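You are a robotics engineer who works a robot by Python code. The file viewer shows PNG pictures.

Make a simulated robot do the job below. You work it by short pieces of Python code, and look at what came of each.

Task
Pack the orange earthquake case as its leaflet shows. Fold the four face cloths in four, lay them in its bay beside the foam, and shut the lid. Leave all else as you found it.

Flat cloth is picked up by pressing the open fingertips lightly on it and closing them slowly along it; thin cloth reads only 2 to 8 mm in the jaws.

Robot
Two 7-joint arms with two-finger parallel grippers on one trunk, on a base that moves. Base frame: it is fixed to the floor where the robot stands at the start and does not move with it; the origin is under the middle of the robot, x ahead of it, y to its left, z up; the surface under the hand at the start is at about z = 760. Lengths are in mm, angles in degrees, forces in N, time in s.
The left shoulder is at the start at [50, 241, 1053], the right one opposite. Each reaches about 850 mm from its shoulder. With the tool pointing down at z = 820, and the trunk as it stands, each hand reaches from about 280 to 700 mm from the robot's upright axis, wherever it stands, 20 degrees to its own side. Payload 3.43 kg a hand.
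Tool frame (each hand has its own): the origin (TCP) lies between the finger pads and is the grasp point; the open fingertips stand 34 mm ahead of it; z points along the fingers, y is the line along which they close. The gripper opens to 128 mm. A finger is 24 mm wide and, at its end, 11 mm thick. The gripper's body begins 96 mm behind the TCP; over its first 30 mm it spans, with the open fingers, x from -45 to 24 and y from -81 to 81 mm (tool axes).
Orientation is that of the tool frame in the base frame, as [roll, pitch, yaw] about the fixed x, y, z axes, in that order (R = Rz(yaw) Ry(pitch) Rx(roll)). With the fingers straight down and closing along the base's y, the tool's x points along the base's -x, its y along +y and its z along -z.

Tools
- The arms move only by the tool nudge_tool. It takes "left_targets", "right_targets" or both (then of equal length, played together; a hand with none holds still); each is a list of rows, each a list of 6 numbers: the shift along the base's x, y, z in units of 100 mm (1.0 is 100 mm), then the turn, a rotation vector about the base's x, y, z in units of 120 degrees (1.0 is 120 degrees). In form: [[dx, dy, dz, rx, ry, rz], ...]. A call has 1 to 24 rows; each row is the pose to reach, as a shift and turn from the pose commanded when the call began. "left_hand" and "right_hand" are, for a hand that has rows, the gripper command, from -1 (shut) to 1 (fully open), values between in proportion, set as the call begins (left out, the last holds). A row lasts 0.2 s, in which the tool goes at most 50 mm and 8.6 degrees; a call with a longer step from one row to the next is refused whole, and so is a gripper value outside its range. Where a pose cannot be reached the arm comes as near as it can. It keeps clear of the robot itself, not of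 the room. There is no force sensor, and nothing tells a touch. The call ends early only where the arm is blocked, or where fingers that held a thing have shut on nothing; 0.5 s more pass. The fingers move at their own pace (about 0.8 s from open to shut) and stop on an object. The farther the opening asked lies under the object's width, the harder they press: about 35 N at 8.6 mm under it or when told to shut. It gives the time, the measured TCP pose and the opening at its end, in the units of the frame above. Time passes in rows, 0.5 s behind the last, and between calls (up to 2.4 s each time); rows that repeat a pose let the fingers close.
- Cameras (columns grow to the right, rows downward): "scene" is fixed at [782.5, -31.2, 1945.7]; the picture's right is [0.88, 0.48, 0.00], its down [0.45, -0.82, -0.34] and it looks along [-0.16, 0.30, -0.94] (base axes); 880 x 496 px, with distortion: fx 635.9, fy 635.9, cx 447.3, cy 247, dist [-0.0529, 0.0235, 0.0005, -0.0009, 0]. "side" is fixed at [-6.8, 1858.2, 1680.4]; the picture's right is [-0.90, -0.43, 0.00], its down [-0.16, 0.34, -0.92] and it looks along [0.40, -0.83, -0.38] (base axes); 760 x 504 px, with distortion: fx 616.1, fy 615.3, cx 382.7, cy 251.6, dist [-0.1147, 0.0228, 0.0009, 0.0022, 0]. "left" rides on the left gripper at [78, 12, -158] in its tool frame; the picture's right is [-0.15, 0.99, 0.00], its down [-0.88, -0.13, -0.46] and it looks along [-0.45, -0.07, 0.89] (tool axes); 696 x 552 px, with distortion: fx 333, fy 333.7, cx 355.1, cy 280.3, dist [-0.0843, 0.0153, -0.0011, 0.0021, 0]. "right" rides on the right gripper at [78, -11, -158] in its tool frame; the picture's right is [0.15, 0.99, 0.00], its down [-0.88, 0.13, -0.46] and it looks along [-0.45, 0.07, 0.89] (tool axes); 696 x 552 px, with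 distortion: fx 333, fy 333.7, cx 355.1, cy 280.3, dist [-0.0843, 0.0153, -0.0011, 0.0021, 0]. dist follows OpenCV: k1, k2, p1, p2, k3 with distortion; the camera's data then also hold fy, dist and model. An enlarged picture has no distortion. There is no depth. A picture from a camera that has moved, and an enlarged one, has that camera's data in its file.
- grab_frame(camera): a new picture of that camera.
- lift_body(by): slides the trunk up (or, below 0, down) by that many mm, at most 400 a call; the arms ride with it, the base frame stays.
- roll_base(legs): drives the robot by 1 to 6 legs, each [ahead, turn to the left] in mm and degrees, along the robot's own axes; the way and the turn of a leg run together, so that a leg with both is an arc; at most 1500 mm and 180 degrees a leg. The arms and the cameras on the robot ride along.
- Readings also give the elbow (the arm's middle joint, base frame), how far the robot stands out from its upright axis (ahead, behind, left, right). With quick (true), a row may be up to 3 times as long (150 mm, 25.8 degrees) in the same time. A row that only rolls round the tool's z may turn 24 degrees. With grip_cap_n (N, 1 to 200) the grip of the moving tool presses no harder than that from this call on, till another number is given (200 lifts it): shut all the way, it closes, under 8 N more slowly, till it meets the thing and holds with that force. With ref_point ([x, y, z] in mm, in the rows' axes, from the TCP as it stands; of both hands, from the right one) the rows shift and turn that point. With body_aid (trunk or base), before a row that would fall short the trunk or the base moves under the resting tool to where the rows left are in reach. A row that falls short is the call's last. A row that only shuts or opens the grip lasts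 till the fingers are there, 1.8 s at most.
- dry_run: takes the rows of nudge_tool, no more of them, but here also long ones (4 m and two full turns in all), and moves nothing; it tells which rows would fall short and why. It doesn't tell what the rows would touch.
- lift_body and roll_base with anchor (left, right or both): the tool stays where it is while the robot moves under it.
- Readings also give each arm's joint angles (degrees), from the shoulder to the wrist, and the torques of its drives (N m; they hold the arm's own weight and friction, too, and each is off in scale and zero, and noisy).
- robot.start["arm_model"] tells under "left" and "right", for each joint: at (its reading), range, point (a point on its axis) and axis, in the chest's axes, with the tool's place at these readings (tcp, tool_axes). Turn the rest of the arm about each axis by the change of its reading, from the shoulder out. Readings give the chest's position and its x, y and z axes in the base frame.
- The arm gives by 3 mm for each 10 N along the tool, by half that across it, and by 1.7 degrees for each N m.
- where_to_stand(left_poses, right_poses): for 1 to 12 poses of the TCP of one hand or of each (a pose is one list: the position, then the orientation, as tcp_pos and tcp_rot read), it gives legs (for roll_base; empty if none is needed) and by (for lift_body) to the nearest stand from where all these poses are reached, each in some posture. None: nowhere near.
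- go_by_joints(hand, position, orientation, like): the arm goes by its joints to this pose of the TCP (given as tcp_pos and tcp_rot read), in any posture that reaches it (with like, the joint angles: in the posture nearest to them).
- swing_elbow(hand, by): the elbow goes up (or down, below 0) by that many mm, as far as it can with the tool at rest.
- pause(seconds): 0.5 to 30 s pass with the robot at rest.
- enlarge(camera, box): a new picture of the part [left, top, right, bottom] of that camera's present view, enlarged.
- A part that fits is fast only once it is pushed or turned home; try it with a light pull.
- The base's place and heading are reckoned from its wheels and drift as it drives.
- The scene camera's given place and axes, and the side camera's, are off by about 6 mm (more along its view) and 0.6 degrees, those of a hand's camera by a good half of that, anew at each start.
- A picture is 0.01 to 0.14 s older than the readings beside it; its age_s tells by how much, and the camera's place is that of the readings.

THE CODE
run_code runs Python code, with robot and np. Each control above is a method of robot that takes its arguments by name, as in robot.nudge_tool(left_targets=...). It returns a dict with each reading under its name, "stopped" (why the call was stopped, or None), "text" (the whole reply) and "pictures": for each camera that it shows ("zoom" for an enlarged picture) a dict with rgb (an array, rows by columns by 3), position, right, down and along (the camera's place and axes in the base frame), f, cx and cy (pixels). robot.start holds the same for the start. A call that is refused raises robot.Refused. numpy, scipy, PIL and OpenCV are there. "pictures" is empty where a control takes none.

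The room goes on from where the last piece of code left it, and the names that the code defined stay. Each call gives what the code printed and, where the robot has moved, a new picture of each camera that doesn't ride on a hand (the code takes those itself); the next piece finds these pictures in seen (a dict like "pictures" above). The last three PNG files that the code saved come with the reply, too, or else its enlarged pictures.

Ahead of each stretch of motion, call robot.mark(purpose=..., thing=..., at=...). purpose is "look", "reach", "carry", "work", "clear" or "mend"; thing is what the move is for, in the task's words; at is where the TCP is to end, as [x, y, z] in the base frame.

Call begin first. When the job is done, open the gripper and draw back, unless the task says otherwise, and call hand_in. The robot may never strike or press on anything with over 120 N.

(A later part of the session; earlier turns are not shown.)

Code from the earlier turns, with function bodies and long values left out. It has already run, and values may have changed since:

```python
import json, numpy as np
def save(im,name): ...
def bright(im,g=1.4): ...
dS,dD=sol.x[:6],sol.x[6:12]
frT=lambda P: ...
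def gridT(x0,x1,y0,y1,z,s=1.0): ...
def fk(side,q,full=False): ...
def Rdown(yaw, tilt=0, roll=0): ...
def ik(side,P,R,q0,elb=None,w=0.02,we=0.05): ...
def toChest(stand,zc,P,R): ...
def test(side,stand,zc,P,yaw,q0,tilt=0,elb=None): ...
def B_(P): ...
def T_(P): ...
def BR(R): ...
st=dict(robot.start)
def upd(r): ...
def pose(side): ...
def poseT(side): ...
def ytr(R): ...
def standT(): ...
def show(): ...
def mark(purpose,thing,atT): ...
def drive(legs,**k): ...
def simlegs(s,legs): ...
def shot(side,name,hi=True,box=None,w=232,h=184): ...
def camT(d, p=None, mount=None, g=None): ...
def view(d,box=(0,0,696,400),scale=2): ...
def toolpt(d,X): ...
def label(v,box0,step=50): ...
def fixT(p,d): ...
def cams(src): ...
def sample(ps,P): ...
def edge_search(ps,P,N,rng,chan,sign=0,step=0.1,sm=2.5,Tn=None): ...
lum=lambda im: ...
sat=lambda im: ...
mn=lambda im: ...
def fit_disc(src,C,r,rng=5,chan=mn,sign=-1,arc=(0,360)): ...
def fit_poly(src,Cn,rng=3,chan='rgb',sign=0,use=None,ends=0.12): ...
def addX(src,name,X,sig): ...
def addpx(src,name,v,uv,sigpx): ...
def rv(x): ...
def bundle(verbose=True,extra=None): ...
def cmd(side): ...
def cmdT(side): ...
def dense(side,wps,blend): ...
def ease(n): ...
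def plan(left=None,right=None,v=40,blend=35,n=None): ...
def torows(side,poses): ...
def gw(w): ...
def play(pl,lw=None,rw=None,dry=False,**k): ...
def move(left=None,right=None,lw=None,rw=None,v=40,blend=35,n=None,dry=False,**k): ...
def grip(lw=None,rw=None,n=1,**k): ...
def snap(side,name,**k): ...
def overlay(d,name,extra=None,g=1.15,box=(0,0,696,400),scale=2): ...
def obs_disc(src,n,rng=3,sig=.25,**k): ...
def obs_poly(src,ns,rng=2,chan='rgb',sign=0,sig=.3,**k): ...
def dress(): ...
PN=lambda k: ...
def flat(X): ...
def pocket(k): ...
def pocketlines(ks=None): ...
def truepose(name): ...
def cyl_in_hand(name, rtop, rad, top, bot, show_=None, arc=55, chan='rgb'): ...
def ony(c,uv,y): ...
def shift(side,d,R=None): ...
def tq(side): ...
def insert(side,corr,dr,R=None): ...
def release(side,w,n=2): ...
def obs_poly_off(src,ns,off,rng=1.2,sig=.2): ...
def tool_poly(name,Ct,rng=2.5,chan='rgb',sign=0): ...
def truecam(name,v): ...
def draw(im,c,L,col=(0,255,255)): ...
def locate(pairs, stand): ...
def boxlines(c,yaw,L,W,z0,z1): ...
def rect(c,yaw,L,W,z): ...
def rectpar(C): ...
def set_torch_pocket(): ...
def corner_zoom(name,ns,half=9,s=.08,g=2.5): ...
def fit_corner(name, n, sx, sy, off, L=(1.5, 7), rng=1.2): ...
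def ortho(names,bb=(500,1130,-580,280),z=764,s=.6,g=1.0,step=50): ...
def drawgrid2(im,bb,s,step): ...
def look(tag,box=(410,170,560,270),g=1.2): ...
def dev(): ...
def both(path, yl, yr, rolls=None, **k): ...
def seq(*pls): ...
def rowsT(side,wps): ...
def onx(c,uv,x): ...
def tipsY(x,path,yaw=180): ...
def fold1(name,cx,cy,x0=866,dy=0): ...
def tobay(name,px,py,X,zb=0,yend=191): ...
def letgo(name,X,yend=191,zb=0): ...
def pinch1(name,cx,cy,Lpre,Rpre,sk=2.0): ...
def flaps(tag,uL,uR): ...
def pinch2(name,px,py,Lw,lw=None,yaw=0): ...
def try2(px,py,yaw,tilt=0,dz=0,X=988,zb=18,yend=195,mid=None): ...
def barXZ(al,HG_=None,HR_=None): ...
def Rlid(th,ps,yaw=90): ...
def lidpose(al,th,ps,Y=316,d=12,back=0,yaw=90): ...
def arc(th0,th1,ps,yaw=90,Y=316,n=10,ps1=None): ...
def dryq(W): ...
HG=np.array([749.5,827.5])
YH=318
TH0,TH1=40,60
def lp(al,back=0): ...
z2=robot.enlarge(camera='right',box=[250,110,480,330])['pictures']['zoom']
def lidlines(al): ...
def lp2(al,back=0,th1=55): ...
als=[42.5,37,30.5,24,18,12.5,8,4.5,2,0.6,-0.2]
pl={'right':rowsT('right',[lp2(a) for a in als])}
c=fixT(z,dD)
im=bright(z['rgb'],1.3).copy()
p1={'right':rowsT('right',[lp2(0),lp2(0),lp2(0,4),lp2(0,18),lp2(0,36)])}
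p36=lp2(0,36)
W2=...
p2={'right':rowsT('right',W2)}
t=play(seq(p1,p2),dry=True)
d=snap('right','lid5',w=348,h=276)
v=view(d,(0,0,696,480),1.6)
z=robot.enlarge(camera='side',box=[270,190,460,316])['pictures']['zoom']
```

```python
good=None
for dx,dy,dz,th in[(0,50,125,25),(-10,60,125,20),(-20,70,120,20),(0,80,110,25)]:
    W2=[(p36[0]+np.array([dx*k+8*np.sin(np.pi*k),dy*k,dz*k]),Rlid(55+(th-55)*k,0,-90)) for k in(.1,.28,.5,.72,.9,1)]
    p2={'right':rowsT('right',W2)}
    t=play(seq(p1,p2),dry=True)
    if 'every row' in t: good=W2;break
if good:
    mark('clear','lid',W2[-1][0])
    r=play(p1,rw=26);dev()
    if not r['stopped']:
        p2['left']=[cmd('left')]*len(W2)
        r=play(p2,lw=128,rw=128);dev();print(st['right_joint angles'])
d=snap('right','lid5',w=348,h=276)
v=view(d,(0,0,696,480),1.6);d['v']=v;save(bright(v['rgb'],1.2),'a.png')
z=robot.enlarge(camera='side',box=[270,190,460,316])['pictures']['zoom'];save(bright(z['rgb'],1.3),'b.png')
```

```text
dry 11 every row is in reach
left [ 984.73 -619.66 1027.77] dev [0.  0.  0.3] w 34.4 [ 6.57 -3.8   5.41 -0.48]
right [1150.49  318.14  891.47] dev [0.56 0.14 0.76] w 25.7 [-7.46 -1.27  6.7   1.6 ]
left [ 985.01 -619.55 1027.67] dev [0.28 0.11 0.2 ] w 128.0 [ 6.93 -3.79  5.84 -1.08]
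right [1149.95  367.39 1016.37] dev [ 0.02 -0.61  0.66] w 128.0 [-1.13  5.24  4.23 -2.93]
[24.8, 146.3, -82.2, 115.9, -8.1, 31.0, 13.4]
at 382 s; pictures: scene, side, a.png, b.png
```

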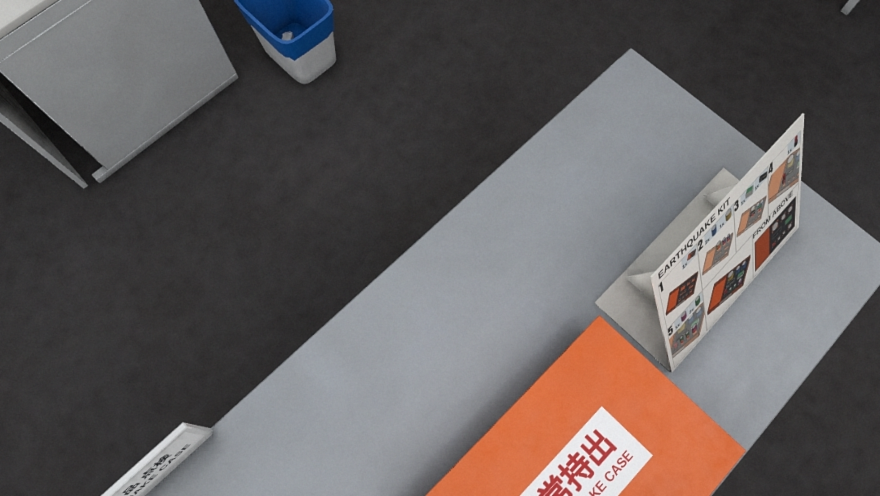

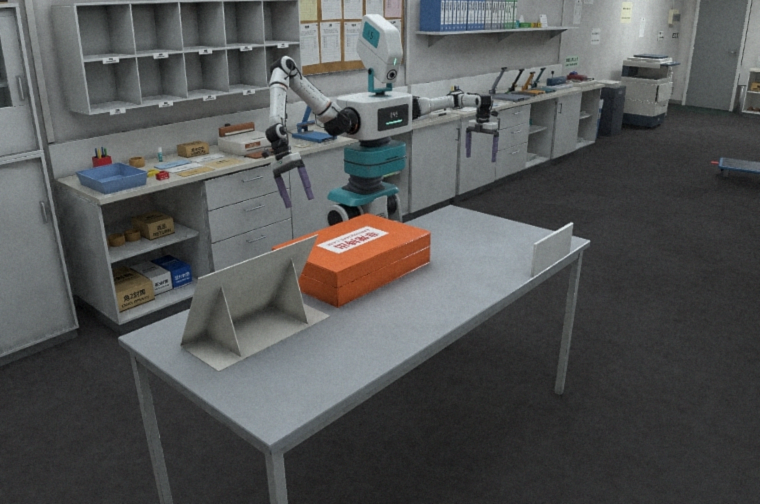

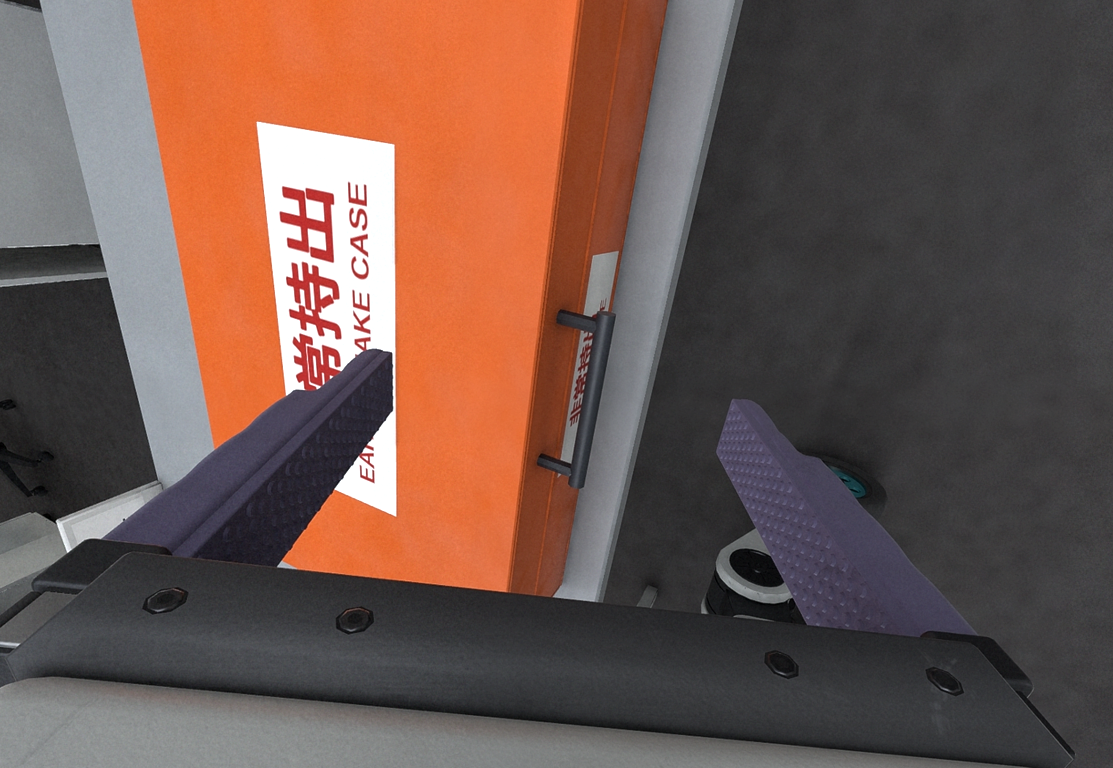

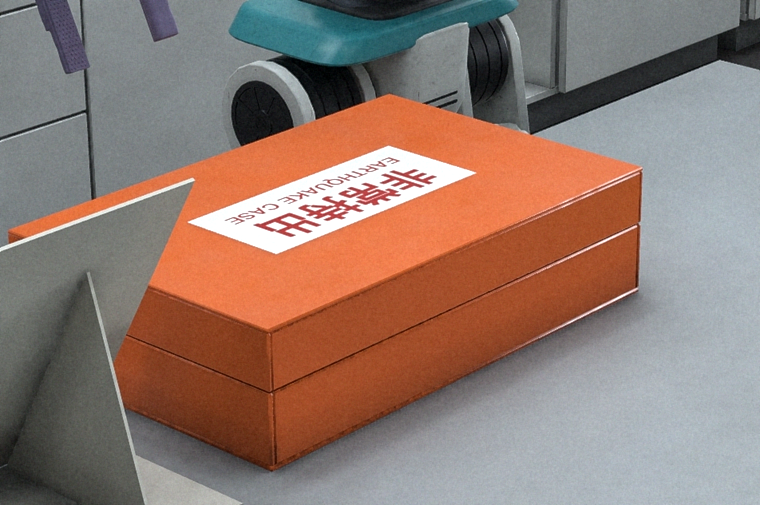

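```python
S=robot.start['pictures']
a=robot.grab_frame(camera='scene')['pictures']['scene']['rgb'];b=robot.grab_frame(camera='side')['pictures']['side']['rgb']
save(np.hstack([S['scene']['rgb'],a]),'a.png');save(np.hstack([S['side']['rgb'],b]),'b.png')
dl=snap('left','endL',w=348,h=276);save(bright(view(dl,(0,0,696,480),1.2)['rgb'],1.1),'c.png')
```

```text
at 382 s; pictures: a.png, b.png, c.png
```

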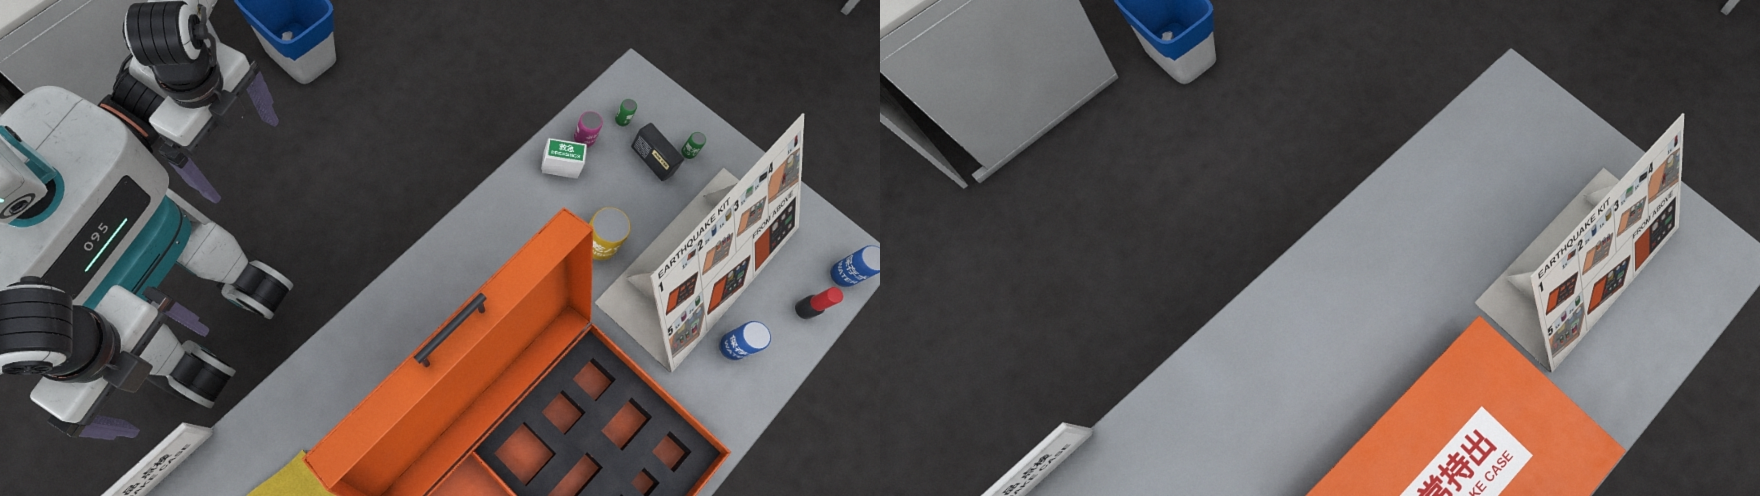

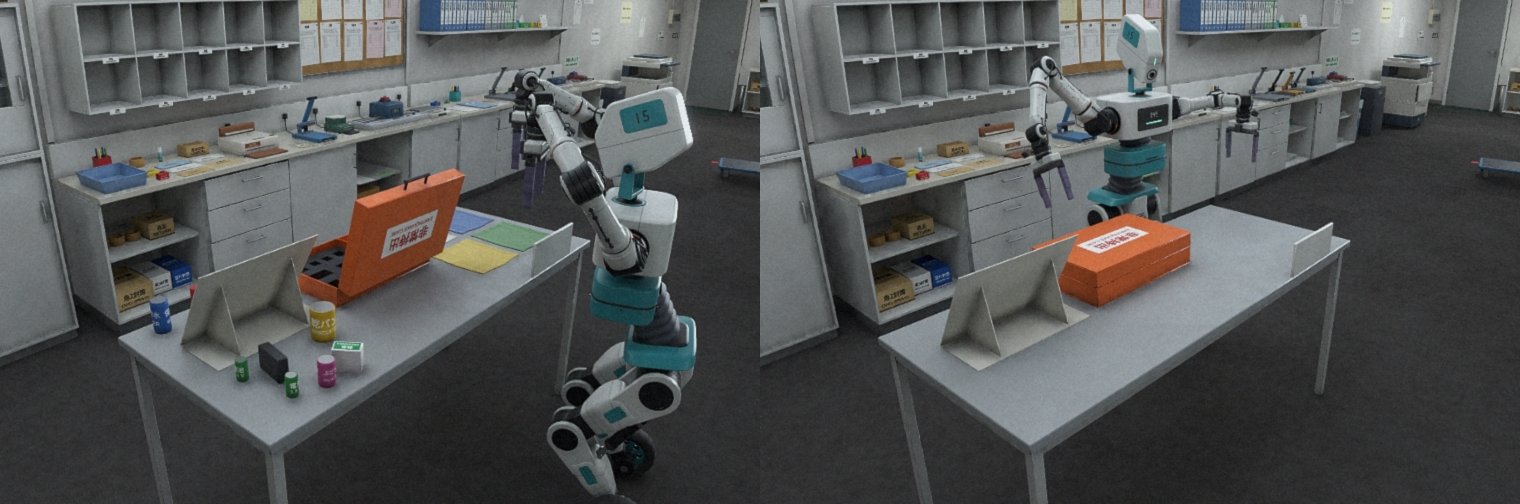

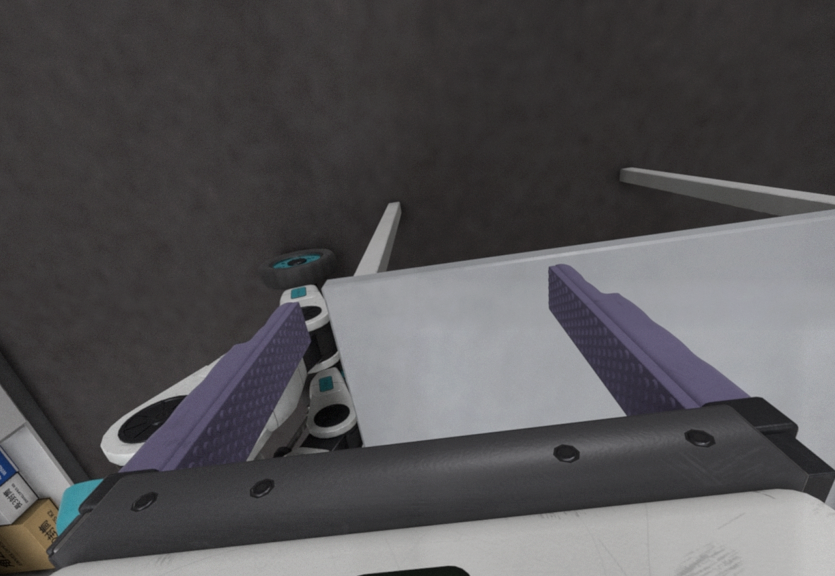

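Request:
hand_in()

```text
Handed in.
```

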